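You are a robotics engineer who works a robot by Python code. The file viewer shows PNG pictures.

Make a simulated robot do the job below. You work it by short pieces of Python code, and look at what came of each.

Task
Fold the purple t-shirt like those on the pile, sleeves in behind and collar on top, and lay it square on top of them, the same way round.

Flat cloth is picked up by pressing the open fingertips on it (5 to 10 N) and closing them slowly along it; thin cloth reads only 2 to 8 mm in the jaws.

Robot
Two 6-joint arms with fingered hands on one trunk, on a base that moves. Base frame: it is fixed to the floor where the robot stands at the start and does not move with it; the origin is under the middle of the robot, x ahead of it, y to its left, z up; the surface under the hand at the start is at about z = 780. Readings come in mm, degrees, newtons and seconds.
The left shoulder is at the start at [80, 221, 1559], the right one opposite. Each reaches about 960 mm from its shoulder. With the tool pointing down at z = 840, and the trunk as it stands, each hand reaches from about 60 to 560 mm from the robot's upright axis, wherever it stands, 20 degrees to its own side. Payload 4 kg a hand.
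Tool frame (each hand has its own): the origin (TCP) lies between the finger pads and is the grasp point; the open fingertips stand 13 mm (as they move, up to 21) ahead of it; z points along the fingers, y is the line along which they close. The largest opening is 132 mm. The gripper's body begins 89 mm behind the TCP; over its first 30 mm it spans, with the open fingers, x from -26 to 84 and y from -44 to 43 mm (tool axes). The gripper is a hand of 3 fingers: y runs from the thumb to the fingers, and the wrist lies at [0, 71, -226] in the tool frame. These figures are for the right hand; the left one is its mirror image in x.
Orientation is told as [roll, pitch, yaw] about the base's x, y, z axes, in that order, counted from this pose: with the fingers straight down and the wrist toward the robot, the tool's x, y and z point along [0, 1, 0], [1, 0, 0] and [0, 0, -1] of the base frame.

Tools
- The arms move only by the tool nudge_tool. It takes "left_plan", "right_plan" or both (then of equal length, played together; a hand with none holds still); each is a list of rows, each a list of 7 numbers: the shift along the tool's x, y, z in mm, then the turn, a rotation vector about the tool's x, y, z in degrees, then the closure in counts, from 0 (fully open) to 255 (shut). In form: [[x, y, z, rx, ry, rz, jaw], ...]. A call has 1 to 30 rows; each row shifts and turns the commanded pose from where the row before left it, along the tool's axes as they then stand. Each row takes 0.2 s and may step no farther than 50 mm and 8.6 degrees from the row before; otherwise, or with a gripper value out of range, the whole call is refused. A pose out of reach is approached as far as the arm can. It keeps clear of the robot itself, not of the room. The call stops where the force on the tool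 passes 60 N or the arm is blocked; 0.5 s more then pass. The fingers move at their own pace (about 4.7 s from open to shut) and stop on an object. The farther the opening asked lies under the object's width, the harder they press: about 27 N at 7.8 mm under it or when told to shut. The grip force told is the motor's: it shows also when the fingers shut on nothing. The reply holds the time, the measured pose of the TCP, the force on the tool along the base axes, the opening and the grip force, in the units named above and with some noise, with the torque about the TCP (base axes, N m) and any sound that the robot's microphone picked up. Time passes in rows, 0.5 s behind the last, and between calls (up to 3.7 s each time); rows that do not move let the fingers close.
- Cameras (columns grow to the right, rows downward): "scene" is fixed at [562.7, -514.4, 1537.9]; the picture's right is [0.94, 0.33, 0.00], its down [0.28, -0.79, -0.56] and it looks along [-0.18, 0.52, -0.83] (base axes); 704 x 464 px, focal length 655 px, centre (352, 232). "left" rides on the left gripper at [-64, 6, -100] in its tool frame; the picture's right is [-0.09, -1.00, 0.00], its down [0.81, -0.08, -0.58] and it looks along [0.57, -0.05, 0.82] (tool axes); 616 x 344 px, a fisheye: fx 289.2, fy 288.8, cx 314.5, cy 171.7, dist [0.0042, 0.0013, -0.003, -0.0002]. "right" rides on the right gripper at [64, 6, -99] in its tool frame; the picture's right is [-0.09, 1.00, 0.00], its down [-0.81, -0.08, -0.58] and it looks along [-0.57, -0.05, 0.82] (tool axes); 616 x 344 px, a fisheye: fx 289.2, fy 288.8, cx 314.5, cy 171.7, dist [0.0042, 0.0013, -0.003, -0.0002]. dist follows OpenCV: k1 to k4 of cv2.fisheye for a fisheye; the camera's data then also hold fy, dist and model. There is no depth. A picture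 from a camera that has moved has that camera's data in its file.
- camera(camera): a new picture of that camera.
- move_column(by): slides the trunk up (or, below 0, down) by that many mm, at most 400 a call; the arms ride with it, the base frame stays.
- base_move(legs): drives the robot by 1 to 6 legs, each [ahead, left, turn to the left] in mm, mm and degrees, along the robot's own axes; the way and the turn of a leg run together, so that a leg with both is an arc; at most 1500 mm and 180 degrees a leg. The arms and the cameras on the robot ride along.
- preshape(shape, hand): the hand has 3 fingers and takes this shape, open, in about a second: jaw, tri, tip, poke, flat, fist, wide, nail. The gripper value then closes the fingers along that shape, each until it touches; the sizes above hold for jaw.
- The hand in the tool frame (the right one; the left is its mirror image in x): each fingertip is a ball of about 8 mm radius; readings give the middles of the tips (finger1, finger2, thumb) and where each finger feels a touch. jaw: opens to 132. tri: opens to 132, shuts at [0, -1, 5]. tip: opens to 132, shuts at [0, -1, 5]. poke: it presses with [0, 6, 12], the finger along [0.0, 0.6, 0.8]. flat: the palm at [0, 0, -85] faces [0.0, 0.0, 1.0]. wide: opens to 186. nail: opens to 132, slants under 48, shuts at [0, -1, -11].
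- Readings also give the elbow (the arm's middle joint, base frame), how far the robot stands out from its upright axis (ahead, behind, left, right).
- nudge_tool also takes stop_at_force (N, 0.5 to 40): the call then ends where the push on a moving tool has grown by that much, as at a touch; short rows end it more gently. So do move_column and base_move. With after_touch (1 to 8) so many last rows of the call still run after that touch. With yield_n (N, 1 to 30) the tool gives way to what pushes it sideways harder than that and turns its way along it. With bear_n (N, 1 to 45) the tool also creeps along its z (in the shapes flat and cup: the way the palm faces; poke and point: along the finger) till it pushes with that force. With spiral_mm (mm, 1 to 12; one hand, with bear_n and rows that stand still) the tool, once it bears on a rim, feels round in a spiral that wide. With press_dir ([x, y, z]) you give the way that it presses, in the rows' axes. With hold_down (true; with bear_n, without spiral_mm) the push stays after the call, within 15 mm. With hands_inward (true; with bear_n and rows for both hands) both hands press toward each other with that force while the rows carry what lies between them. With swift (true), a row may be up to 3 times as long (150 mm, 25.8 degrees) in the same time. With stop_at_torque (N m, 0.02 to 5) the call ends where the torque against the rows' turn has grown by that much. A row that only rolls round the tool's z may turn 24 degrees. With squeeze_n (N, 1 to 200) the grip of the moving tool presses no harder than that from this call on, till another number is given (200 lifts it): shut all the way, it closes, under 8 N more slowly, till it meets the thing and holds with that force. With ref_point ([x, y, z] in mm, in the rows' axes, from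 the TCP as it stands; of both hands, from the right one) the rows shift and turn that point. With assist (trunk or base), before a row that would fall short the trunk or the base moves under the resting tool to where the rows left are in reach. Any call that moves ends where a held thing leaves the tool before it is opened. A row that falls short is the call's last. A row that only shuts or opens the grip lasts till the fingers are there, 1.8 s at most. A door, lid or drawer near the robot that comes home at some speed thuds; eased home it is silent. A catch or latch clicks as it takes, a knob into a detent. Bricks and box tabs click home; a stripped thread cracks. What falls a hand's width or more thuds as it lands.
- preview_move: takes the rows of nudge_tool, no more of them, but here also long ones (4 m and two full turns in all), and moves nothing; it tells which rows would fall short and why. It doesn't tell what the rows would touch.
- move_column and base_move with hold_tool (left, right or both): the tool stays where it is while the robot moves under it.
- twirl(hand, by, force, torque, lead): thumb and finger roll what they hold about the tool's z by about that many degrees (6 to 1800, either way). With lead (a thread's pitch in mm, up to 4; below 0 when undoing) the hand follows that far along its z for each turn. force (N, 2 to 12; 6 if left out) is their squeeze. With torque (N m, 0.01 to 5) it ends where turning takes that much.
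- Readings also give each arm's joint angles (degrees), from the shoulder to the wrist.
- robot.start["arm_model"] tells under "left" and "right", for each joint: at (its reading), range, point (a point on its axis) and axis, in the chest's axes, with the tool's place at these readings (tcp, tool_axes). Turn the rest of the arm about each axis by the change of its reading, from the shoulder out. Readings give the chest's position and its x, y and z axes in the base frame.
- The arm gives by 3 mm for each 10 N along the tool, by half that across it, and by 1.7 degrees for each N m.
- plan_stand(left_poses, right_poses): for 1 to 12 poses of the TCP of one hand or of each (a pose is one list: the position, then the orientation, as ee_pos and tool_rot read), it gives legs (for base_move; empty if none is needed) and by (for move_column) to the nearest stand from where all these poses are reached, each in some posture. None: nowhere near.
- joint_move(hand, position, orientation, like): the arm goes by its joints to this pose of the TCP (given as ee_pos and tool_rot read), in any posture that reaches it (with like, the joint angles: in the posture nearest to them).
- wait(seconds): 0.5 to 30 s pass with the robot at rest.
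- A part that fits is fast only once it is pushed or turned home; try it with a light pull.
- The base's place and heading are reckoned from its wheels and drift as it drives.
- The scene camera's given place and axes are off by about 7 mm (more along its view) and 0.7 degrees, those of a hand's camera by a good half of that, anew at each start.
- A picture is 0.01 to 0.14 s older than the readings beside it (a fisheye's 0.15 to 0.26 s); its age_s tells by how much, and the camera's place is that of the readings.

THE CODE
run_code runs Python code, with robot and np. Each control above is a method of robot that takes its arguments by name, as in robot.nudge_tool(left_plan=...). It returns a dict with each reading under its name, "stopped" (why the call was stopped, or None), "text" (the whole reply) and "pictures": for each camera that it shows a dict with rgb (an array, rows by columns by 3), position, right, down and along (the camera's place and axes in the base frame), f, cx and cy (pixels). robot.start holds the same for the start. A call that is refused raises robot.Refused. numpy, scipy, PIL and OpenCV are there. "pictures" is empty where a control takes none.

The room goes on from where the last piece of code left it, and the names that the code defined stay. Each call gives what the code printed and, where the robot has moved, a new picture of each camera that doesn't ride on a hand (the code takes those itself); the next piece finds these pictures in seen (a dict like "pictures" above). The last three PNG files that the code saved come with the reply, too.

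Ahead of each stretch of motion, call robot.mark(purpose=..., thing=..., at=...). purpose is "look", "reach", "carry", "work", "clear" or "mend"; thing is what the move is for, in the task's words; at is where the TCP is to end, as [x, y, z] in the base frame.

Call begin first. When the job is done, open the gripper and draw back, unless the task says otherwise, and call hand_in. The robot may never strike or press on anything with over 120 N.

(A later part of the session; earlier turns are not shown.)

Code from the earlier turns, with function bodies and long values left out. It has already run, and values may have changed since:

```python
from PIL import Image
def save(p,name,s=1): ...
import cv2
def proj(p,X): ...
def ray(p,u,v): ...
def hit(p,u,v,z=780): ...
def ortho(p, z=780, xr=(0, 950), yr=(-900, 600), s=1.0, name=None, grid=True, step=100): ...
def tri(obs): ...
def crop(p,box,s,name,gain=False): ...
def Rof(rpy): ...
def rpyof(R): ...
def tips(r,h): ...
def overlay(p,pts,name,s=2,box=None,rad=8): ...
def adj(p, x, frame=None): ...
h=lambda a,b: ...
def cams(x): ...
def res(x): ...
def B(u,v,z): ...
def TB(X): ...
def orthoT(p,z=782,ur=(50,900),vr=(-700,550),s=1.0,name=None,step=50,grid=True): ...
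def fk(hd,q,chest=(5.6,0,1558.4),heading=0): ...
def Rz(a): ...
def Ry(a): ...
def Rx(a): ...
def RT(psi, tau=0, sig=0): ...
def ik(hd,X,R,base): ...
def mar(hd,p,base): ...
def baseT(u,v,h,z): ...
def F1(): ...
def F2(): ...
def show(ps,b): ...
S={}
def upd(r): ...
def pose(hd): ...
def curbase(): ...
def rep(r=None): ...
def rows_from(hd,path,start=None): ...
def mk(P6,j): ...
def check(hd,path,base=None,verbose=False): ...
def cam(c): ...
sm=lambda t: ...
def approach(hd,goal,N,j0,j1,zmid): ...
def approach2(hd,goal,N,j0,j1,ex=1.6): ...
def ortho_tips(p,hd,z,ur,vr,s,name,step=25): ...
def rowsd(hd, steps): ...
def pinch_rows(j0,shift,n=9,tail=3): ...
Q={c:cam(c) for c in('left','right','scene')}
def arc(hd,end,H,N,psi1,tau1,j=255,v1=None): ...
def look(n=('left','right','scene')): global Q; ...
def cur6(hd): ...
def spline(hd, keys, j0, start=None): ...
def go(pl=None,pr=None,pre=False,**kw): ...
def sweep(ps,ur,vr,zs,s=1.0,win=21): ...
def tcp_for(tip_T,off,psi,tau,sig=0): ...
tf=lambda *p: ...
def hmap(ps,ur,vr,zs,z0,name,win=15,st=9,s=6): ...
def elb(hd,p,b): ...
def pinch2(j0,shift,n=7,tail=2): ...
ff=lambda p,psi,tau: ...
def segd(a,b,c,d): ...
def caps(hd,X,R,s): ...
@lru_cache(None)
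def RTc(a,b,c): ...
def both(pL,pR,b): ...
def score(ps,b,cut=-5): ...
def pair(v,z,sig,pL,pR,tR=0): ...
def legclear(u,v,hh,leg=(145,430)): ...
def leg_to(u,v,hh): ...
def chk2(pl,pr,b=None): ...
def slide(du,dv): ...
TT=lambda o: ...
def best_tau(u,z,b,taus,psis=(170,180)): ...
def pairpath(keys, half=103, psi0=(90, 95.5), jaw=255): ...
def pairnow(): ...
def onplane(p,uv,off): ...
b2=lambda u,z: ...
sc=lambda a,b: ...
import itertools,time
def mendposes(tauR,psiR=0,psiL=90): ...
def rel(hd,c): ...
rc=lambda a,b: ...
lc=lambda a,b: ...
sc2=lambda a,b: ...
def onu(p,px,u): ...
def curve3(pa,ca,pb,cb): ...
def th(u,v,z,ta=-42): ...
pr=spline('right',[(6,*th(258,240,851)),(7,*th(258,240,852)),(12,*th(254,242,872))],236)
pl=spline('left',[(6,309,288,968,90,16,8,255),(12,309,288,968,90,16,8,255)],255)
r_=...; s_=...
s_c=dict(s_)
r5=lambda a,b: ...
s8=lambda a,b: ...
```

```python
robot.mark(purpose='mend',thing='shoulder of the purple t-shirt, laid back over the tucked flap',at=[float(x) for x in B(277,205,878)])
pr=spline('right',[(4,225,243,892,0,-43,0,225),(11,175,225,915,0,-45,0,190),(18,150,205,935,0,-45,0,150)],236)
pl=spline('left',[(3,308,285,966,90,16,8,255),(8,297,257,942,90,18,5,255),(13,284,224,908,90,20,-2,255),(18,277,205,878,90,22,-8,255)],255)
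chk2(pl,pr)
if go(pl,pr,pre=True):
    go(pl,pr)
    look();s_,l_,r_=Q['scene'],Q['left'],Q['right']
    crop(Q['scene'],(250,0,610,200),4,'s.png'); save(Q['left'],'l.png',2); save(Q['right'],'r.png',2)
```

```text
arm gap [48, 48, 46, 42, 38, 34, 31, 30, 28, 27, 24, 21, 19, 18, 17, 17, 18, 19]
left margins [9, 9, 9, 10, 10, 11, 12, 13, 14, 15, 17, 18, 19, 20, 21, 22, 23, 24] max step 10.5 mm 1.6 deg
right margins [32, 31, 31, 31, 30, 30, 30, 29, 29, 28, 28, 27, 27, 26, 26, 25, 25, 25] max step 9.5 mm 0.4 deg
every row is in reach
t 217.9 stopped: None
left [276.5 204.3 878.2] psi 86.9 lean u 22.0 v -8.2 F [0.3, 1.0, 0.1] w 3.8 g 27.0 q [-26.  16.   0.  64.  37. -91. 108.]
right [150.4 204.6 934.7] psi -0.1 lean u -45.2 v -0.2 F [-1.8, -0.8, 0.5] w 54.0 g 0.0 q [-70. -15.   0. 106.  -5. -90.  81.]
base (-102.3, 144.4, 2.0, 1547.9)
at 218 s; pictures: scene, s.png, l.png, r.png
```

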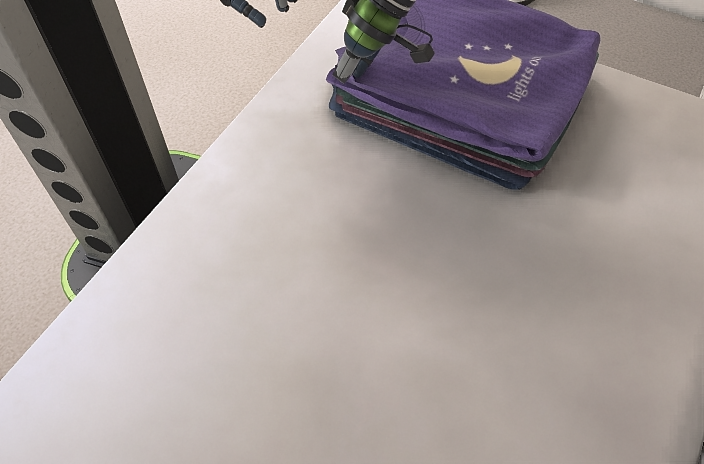

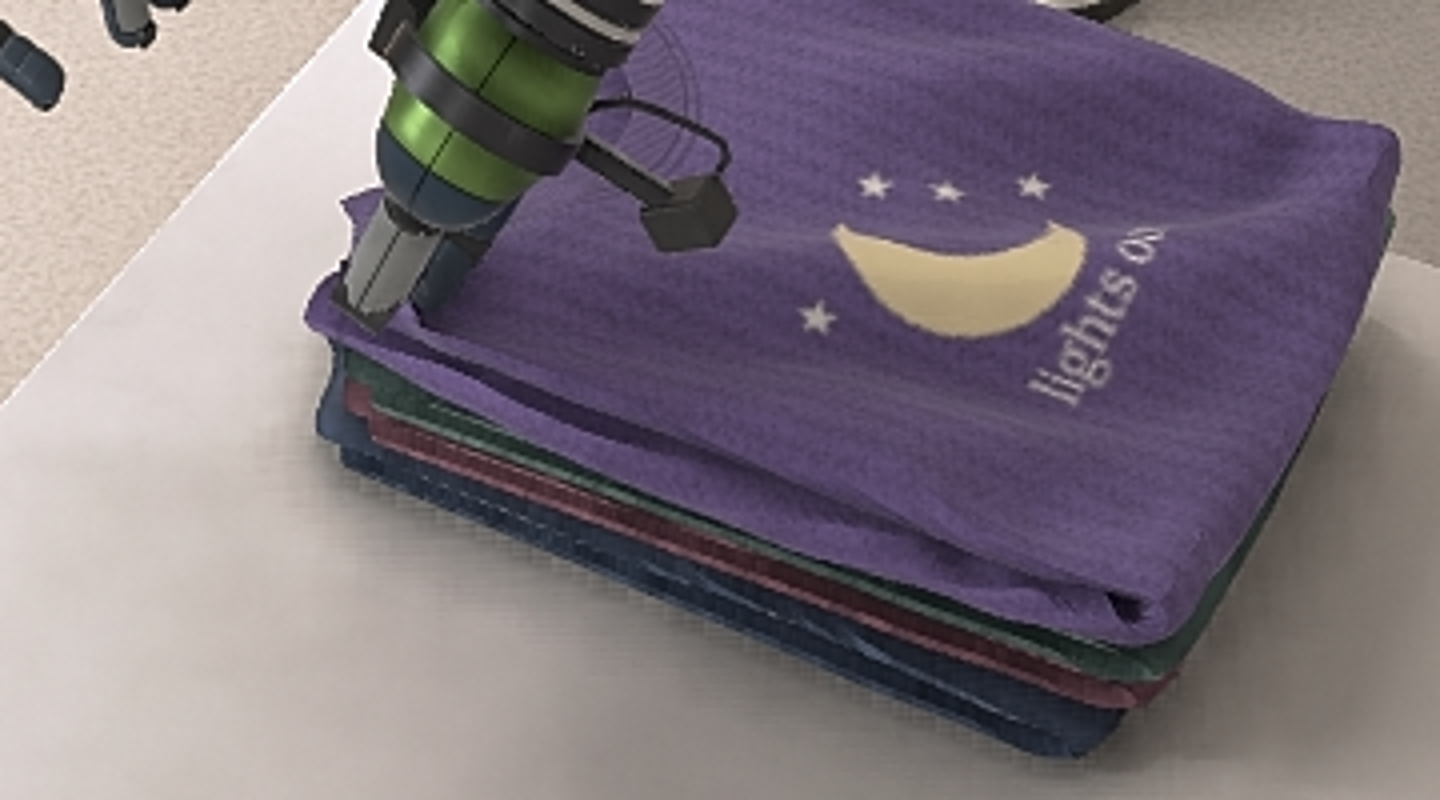

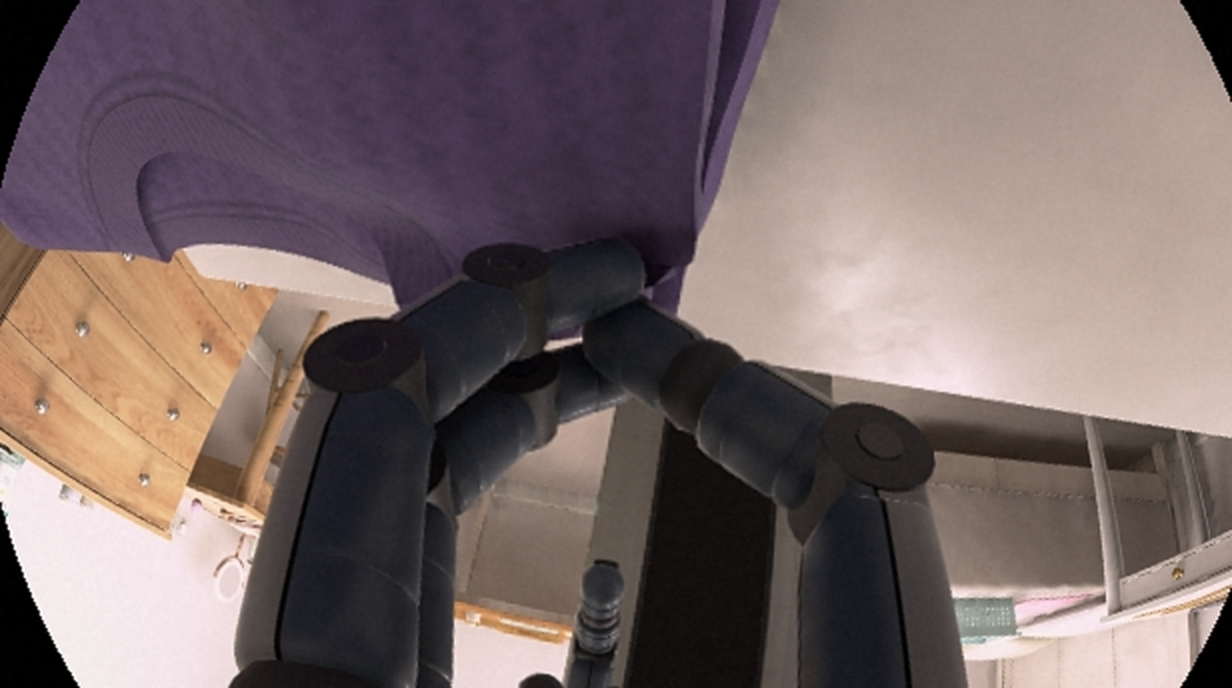

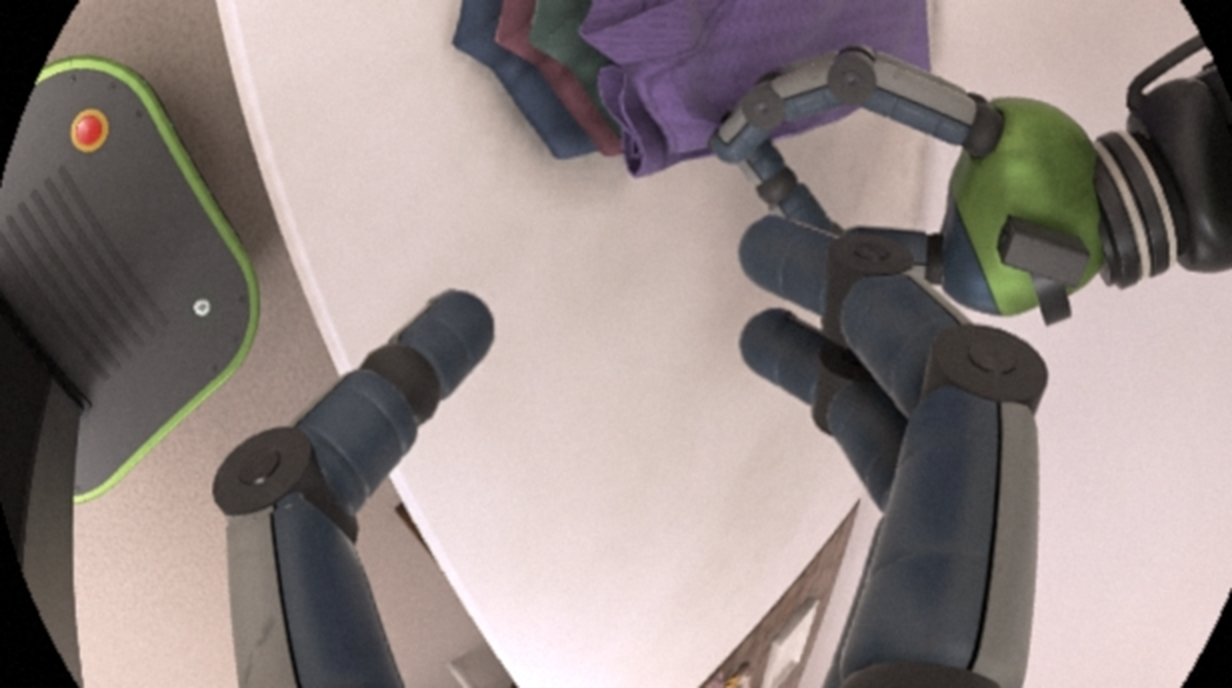

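```python
o=[]
for ps,ta,sg in itertools.product((90,110,130),(-10,0,10),(-20,-10)):
    s=ik('left',B(430,330,1050),RT(ps,ta,sg),curbase());o.append((round(float(s['m'])),ps,ta,sg))
print(sorted(o,reverse=True))
robot.mark(purpose='clear',thing='folded purple t-shirt',at=[float(x) for x in B(430,330,1050)])
pl=spline('left',[(2,279,207,878,90,22,-8,240),(7,280,207,882,90,22,-8,198),(11,286,208,915,90,19,-9,185),(17,345,255,995,92,9,-14,120),(24,430,330,1050,95,0,-18,40)],255)
pr=spline('right',[(8,138,192,945,0,-45,0,110),(18,125,150,975,0,-45,0,30),(24,125,140,980,0,-45,0,0)],150)
chk2(pl,pr)
if go(pl,pr,pre=True):
    go(pl,pr)
    look();s_,l_,r_=Q['scene'],Q['left'],Q['right']
    crop(Q['scene'],(280,0,620,200),4,'s.png'); save(Q['left'],'l.png',2); save(Q['right'],'r.png',2)
```

```text
[(40, 130, -10, -10), (40, 130, -10, -20), (31, 130, 0, -10), (31, 130, 0, -20), (29, 110, -10, -20), (28, 110, -10, -10), (23, 130, 10, -10), (23, 130, 10, -20), (20, 110, 0, -10), (20, 110, 0, -20), (17, 90, -10, -20), (16, 90, -10, -10), (14, 110, 10, -10), (14, 110, 10, -20), (10, 90, 0, -10), (10, 90, 0, -20), (5, 90, 10, -10), (5, 90, 10, -20)]
arm gap [21, 23, 24, 26, 27, 29, 31, 33, 35, 37, 40, 45, 51, 58, 65, 71, 77, 82, 86, 91, 97, 102, 108, 115]
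left margins [23, 23, 23, 23, 23, 23, 23, 22, 21, 20, 19, 18, 17, 15, 14, 13, 12, 12, 11, 11, 11, 11, 12, 12] max step 21.5 mm 2.3 deg
right margins [25, 25, 24, 24, 24, 24, 23, 23, 23, 23, 22, 22, 21, 21, 21, 20, 20, 20, 20, 20, 20, 20, 20, 20] max step 6.6 mm 0.0 deg
every row is in reach
t 223.2 stopped: None
left [ 430.2  329.  1050.3] psi 95.0 lean u 0.3 v -18.3 F [-1.2, 0.2, 0.1] w 112.5 g 0.1 q [ -15.   22.    0.   86.   22. -103.  104.]
right [125.2 140.4 980.3] psi -0.1 lean u -45.2 v -0.2 F [-1.1, -0.4, 0.4] w 131.5 g 0.0 q [-74. -26.   0. 122.  -5. -95.  85.]
base (-102.3, 144.5, 2.0, 1547.9)
at 223 s; pictures: scene, s.png, l.png, r.png
```

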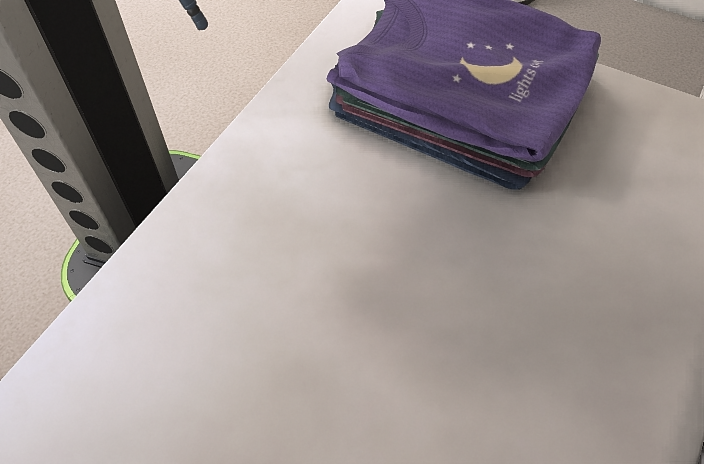

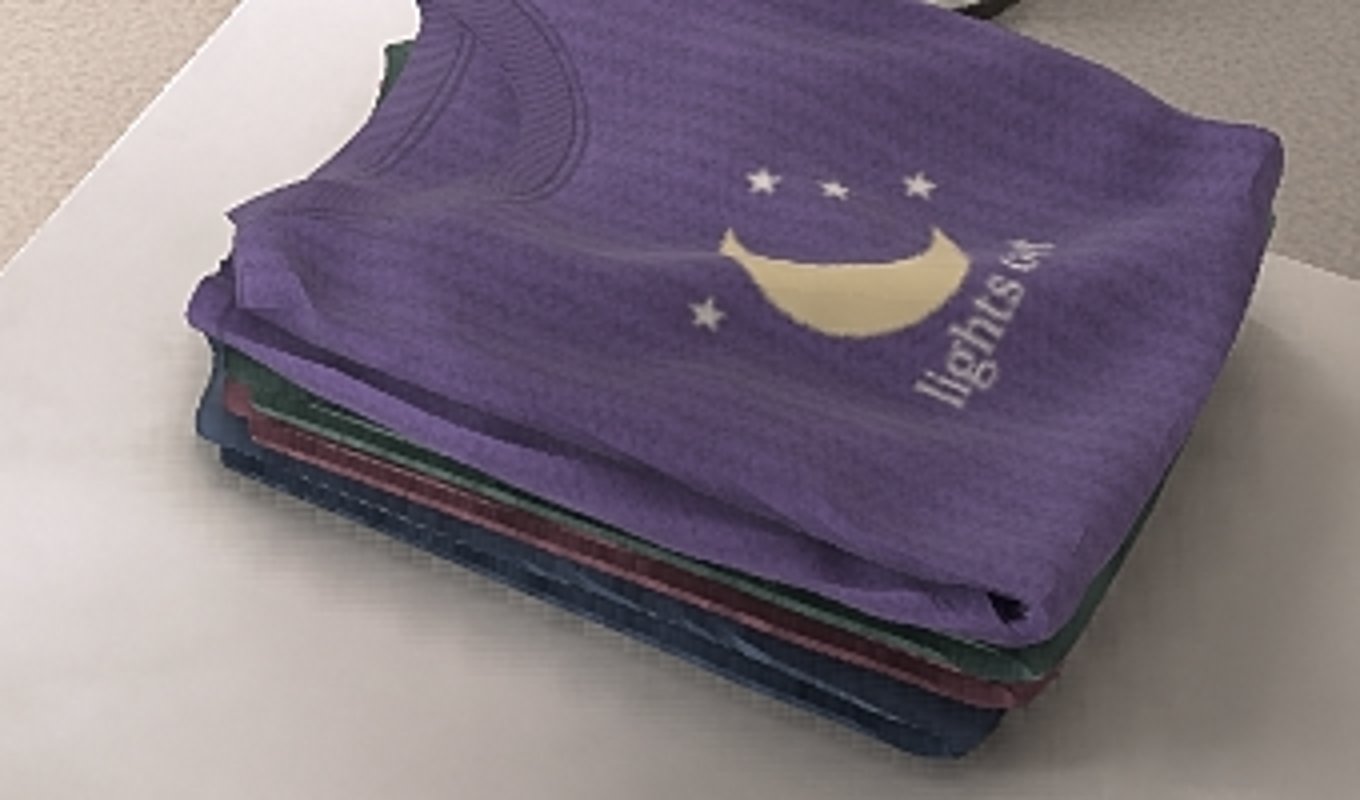

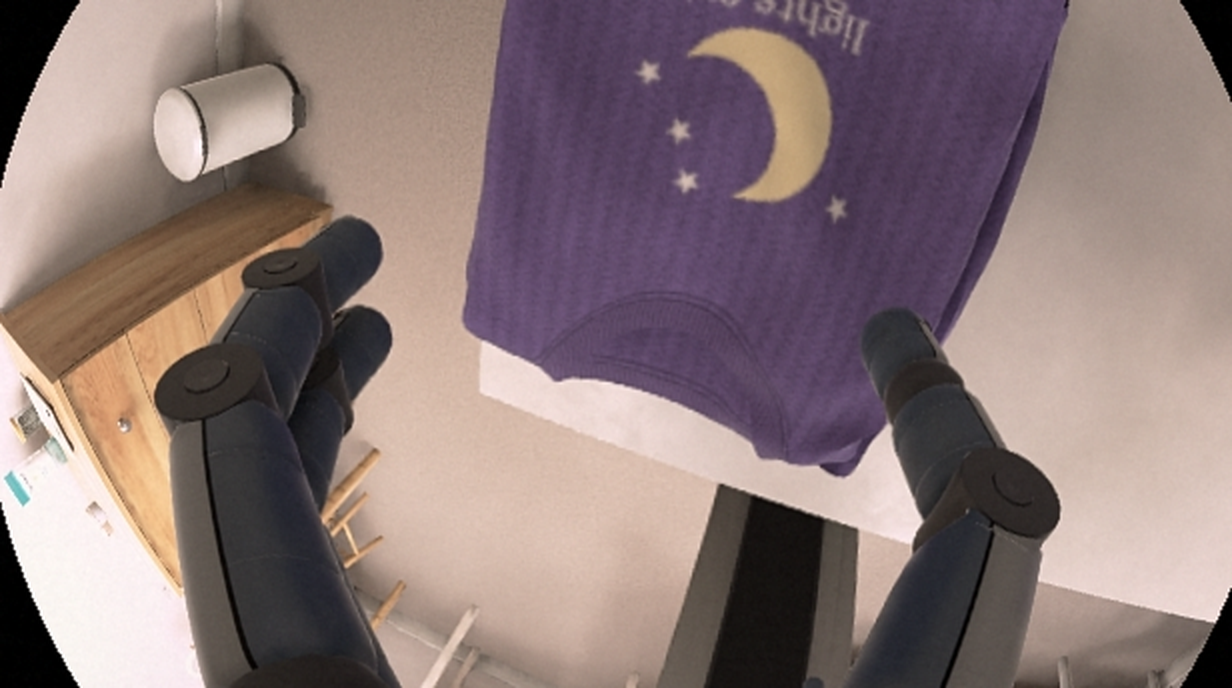

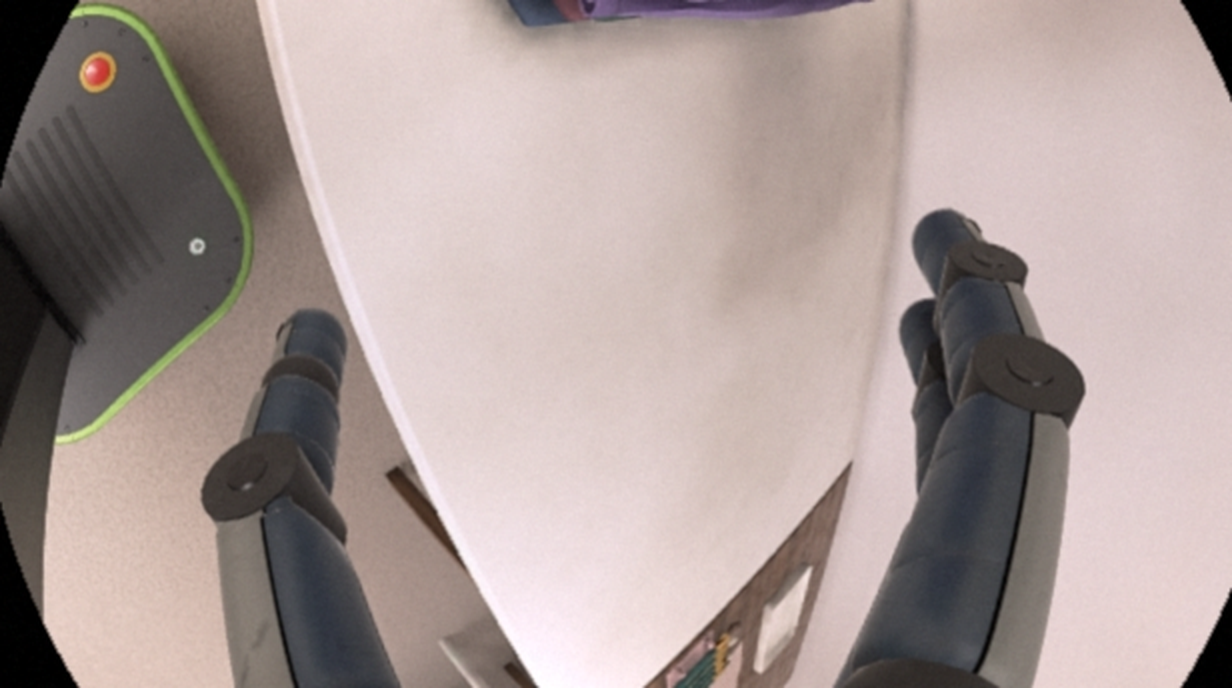

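```python
Q8=Q
s_c=dict(s_);s_c['cx']=s_['cx']+4.5;s_c['cy']=s_['cy']-1.5
s4=lambda a,b:(280+a/4-.375,b/4-.375)
for nm,a,b_ in [('star R',(707,315),(837,208)),('star1',(763,181),(686,181)),('star2',(835,189),(679,131)),('star3',(919,186),(649,72)),('moon tip near',(731,228),(733,198)),('moon tip far',(936,227),(687,55)),('l',(940,398),(863,35)),('collar tip R',(226,213),(762,458)),('moon outer',(850,337),(831,118))]:
    print(nm,TT(tri([(s_c,*s4(*a)),(l_,*h(*b_))])))
hmap([s_c,l_],(220,520),(170,490),np.arange(830,910,2),865,'hm.png',s=3,st=10)
a=orthoT(l_,z=862,ur=(150,620),vr=(100,540),s=1.5)
b=orthoT(s_c,z=862,ur=(150,620),vr=(100,540),s=1.5)
I=Image.new('RGB',(a.width*2,a.height));I.paste(a,(0,0));I.paste(b,(a.width,0));I.save('lr.png')
# pile then and now in the fixed camera
p0=robot.start['pictures']['scene']['rgb'];A=Image.fromarray(p0).crop((300,0,620,200)).resize((640,400));Bq=Image.fromarray(s_['rgb']).crop((300,0,620,200)).resize((640,400))
I=Image.new('RGB',(1280,400));I.paste(A,(0,0));I.paste(Bq,(640,0));I.save('cmp.png')
```

```text
star R (array([413., 277., 862.]), array([3.2, 3.2]))
star1 (array([401., 356., 859.]), array([3.6, 3.6]))
star2 (array([426., 365., 859.]), array([3.6, 3.6]))
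star3 (array([452., 387., 855.]), array([3.9, 3.9]))
moon tip near (array([399., 330., 856.]), array([2.8, 2.8]))
moon tip far (array([466., 370., 855.]), array([3.6, 3.6]))
l (array([499., 288., 854.]), array([3.6, 3.6]))
collar tip R (array([222., 260., 841.]), array([2.4, 2.4]))
moon outer (array([458., 293., 861.]), array([0.3, 0.3]))
at 223 s; pictures: hm.png, lr.png, cmp.png
```

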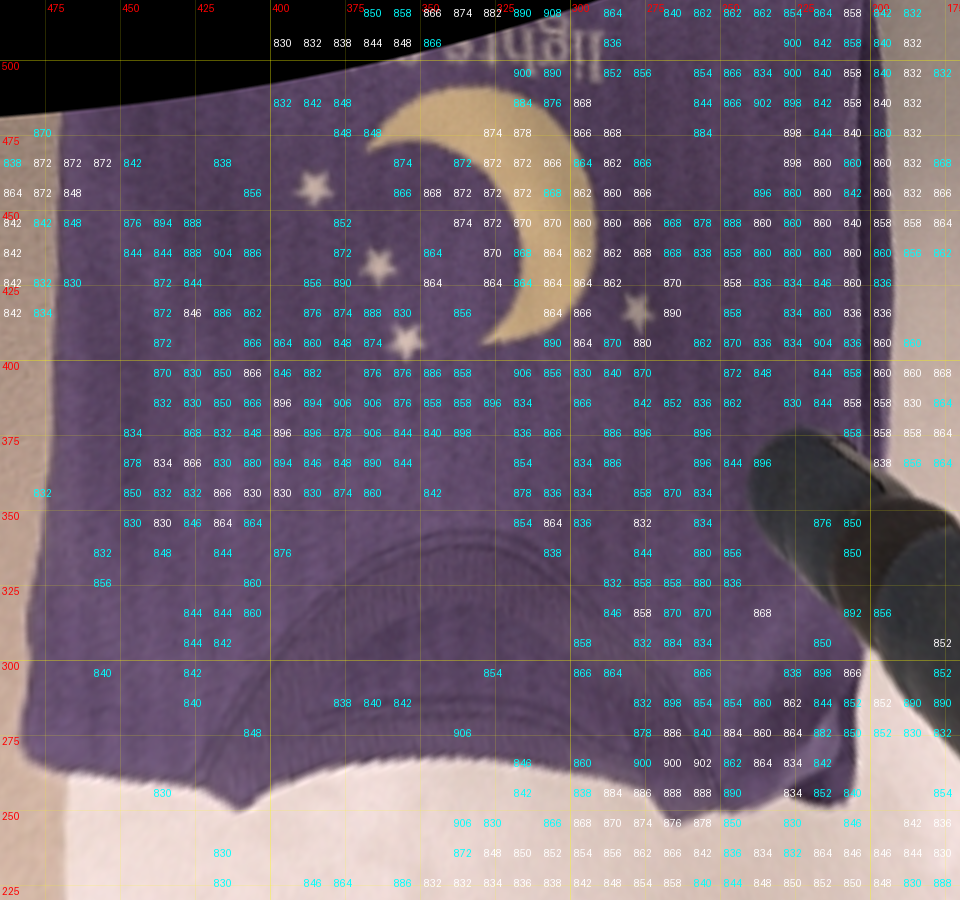

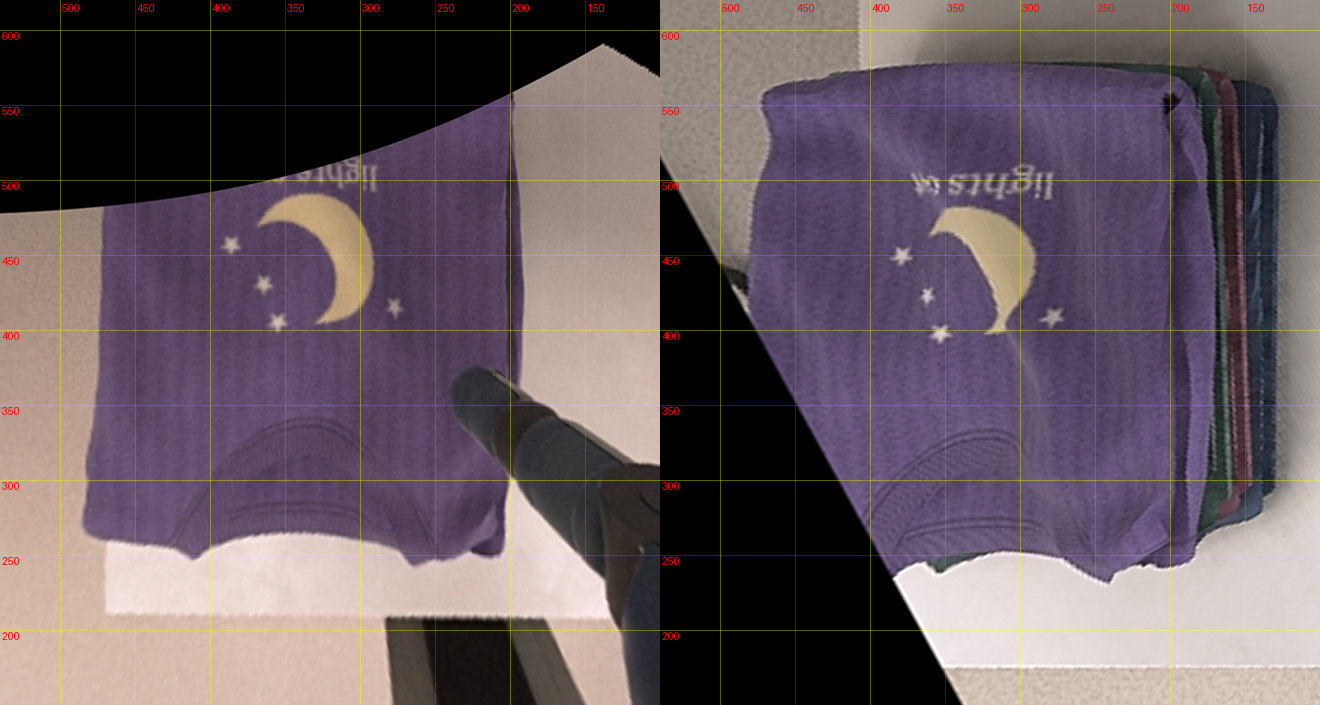

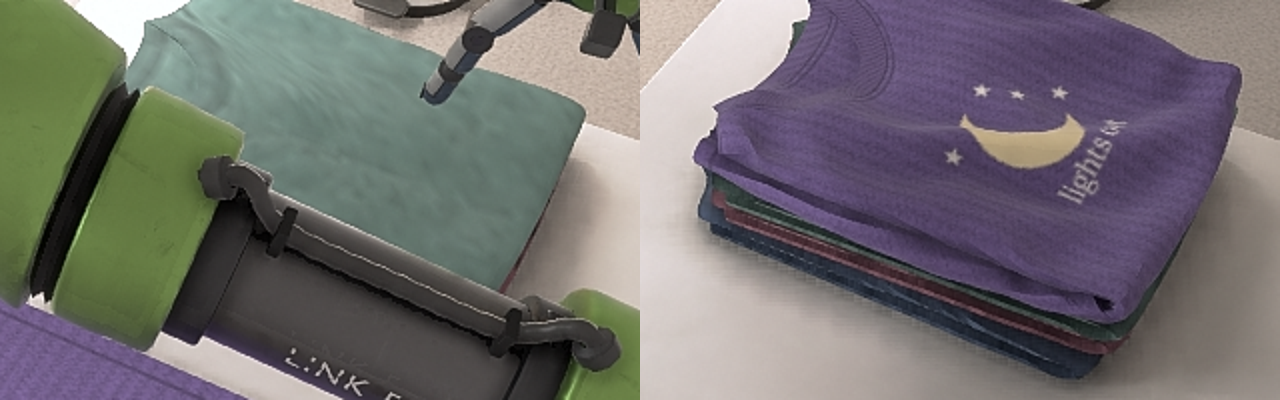

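```python
r=robot.wait(seconds=4);rep(r)
look()
d=np.abs(cv2.GaussianBlur(Q['scene']['rgb'].astype(float),(5,5),0)-cv2.GaussianBlur(Q8['scene']['rgb'].astype(float),(5,5),0)).max(2)[:200,300:620]
print('max diff',d.max(),(d>25).sum())
crop(Q['scene'],(280,0,620,200),4,'s.png'); save(Q['left'],'l.png',2)
```

```text
t 227.2 stopped: None
left [ 430.   328.7 1050.5] psi 95.1 lean u 0.2 v -18.4 F [-1.3, 0.3, 0.2] w 112.5 g 0.0 q [ -15.   22.    0.   86.   22. -103.  104.]
right [124.9 140.3 980.3] psi -0.1 lean u -45.2 v -0.2 F [-1.1, -0.5, 0.3] w 131.5 g 0.1 q [-74. -26.   0. 122.  -5. -95.  85.]
base (-102.3, 144.4, 2.0, 1547.9)
max diff 2.1953125 0
at 227 s; pictures: scene, s.png, l.png
```

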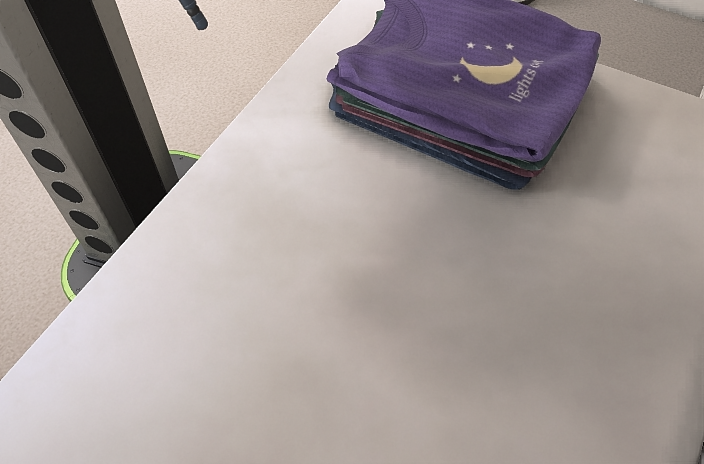

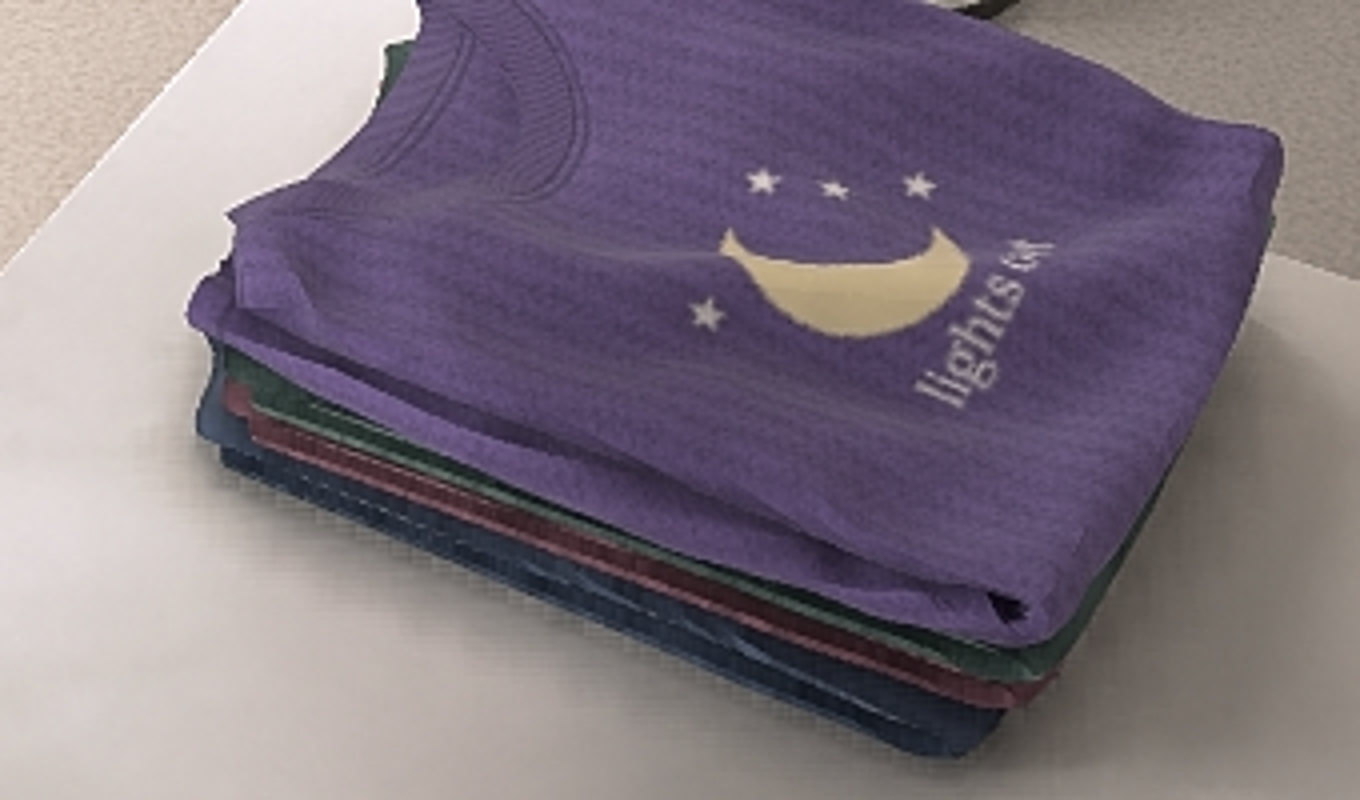

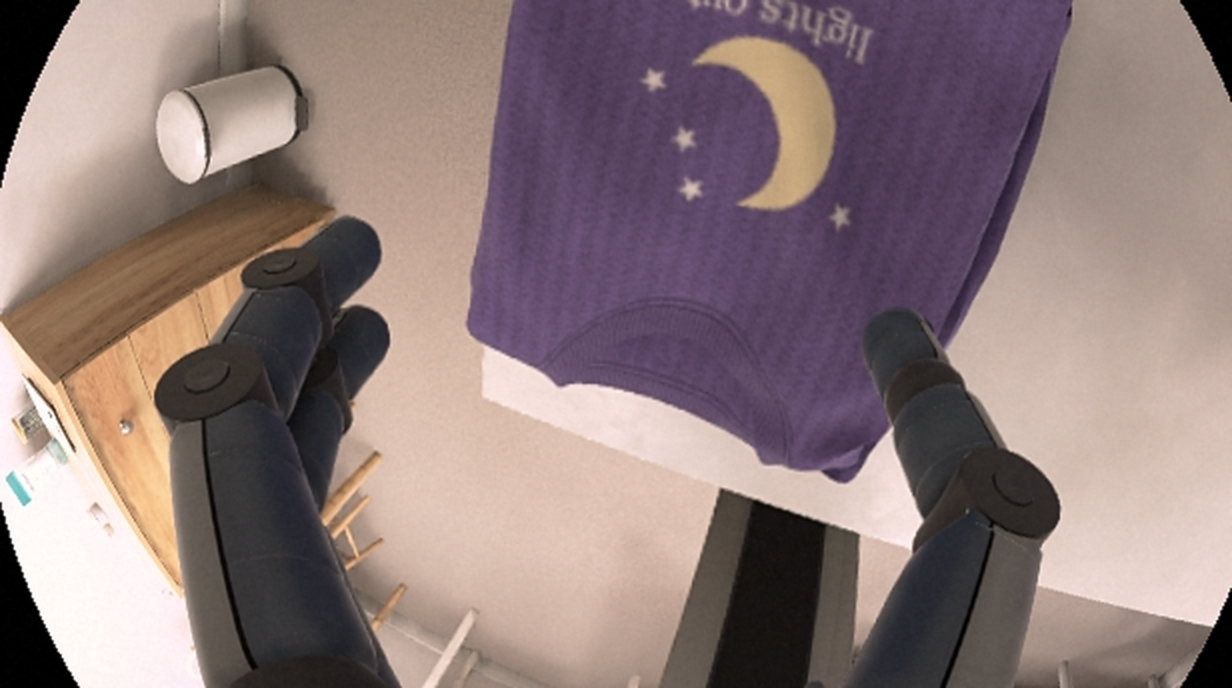

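Request:
hand_in()

```text
Handed in.
```

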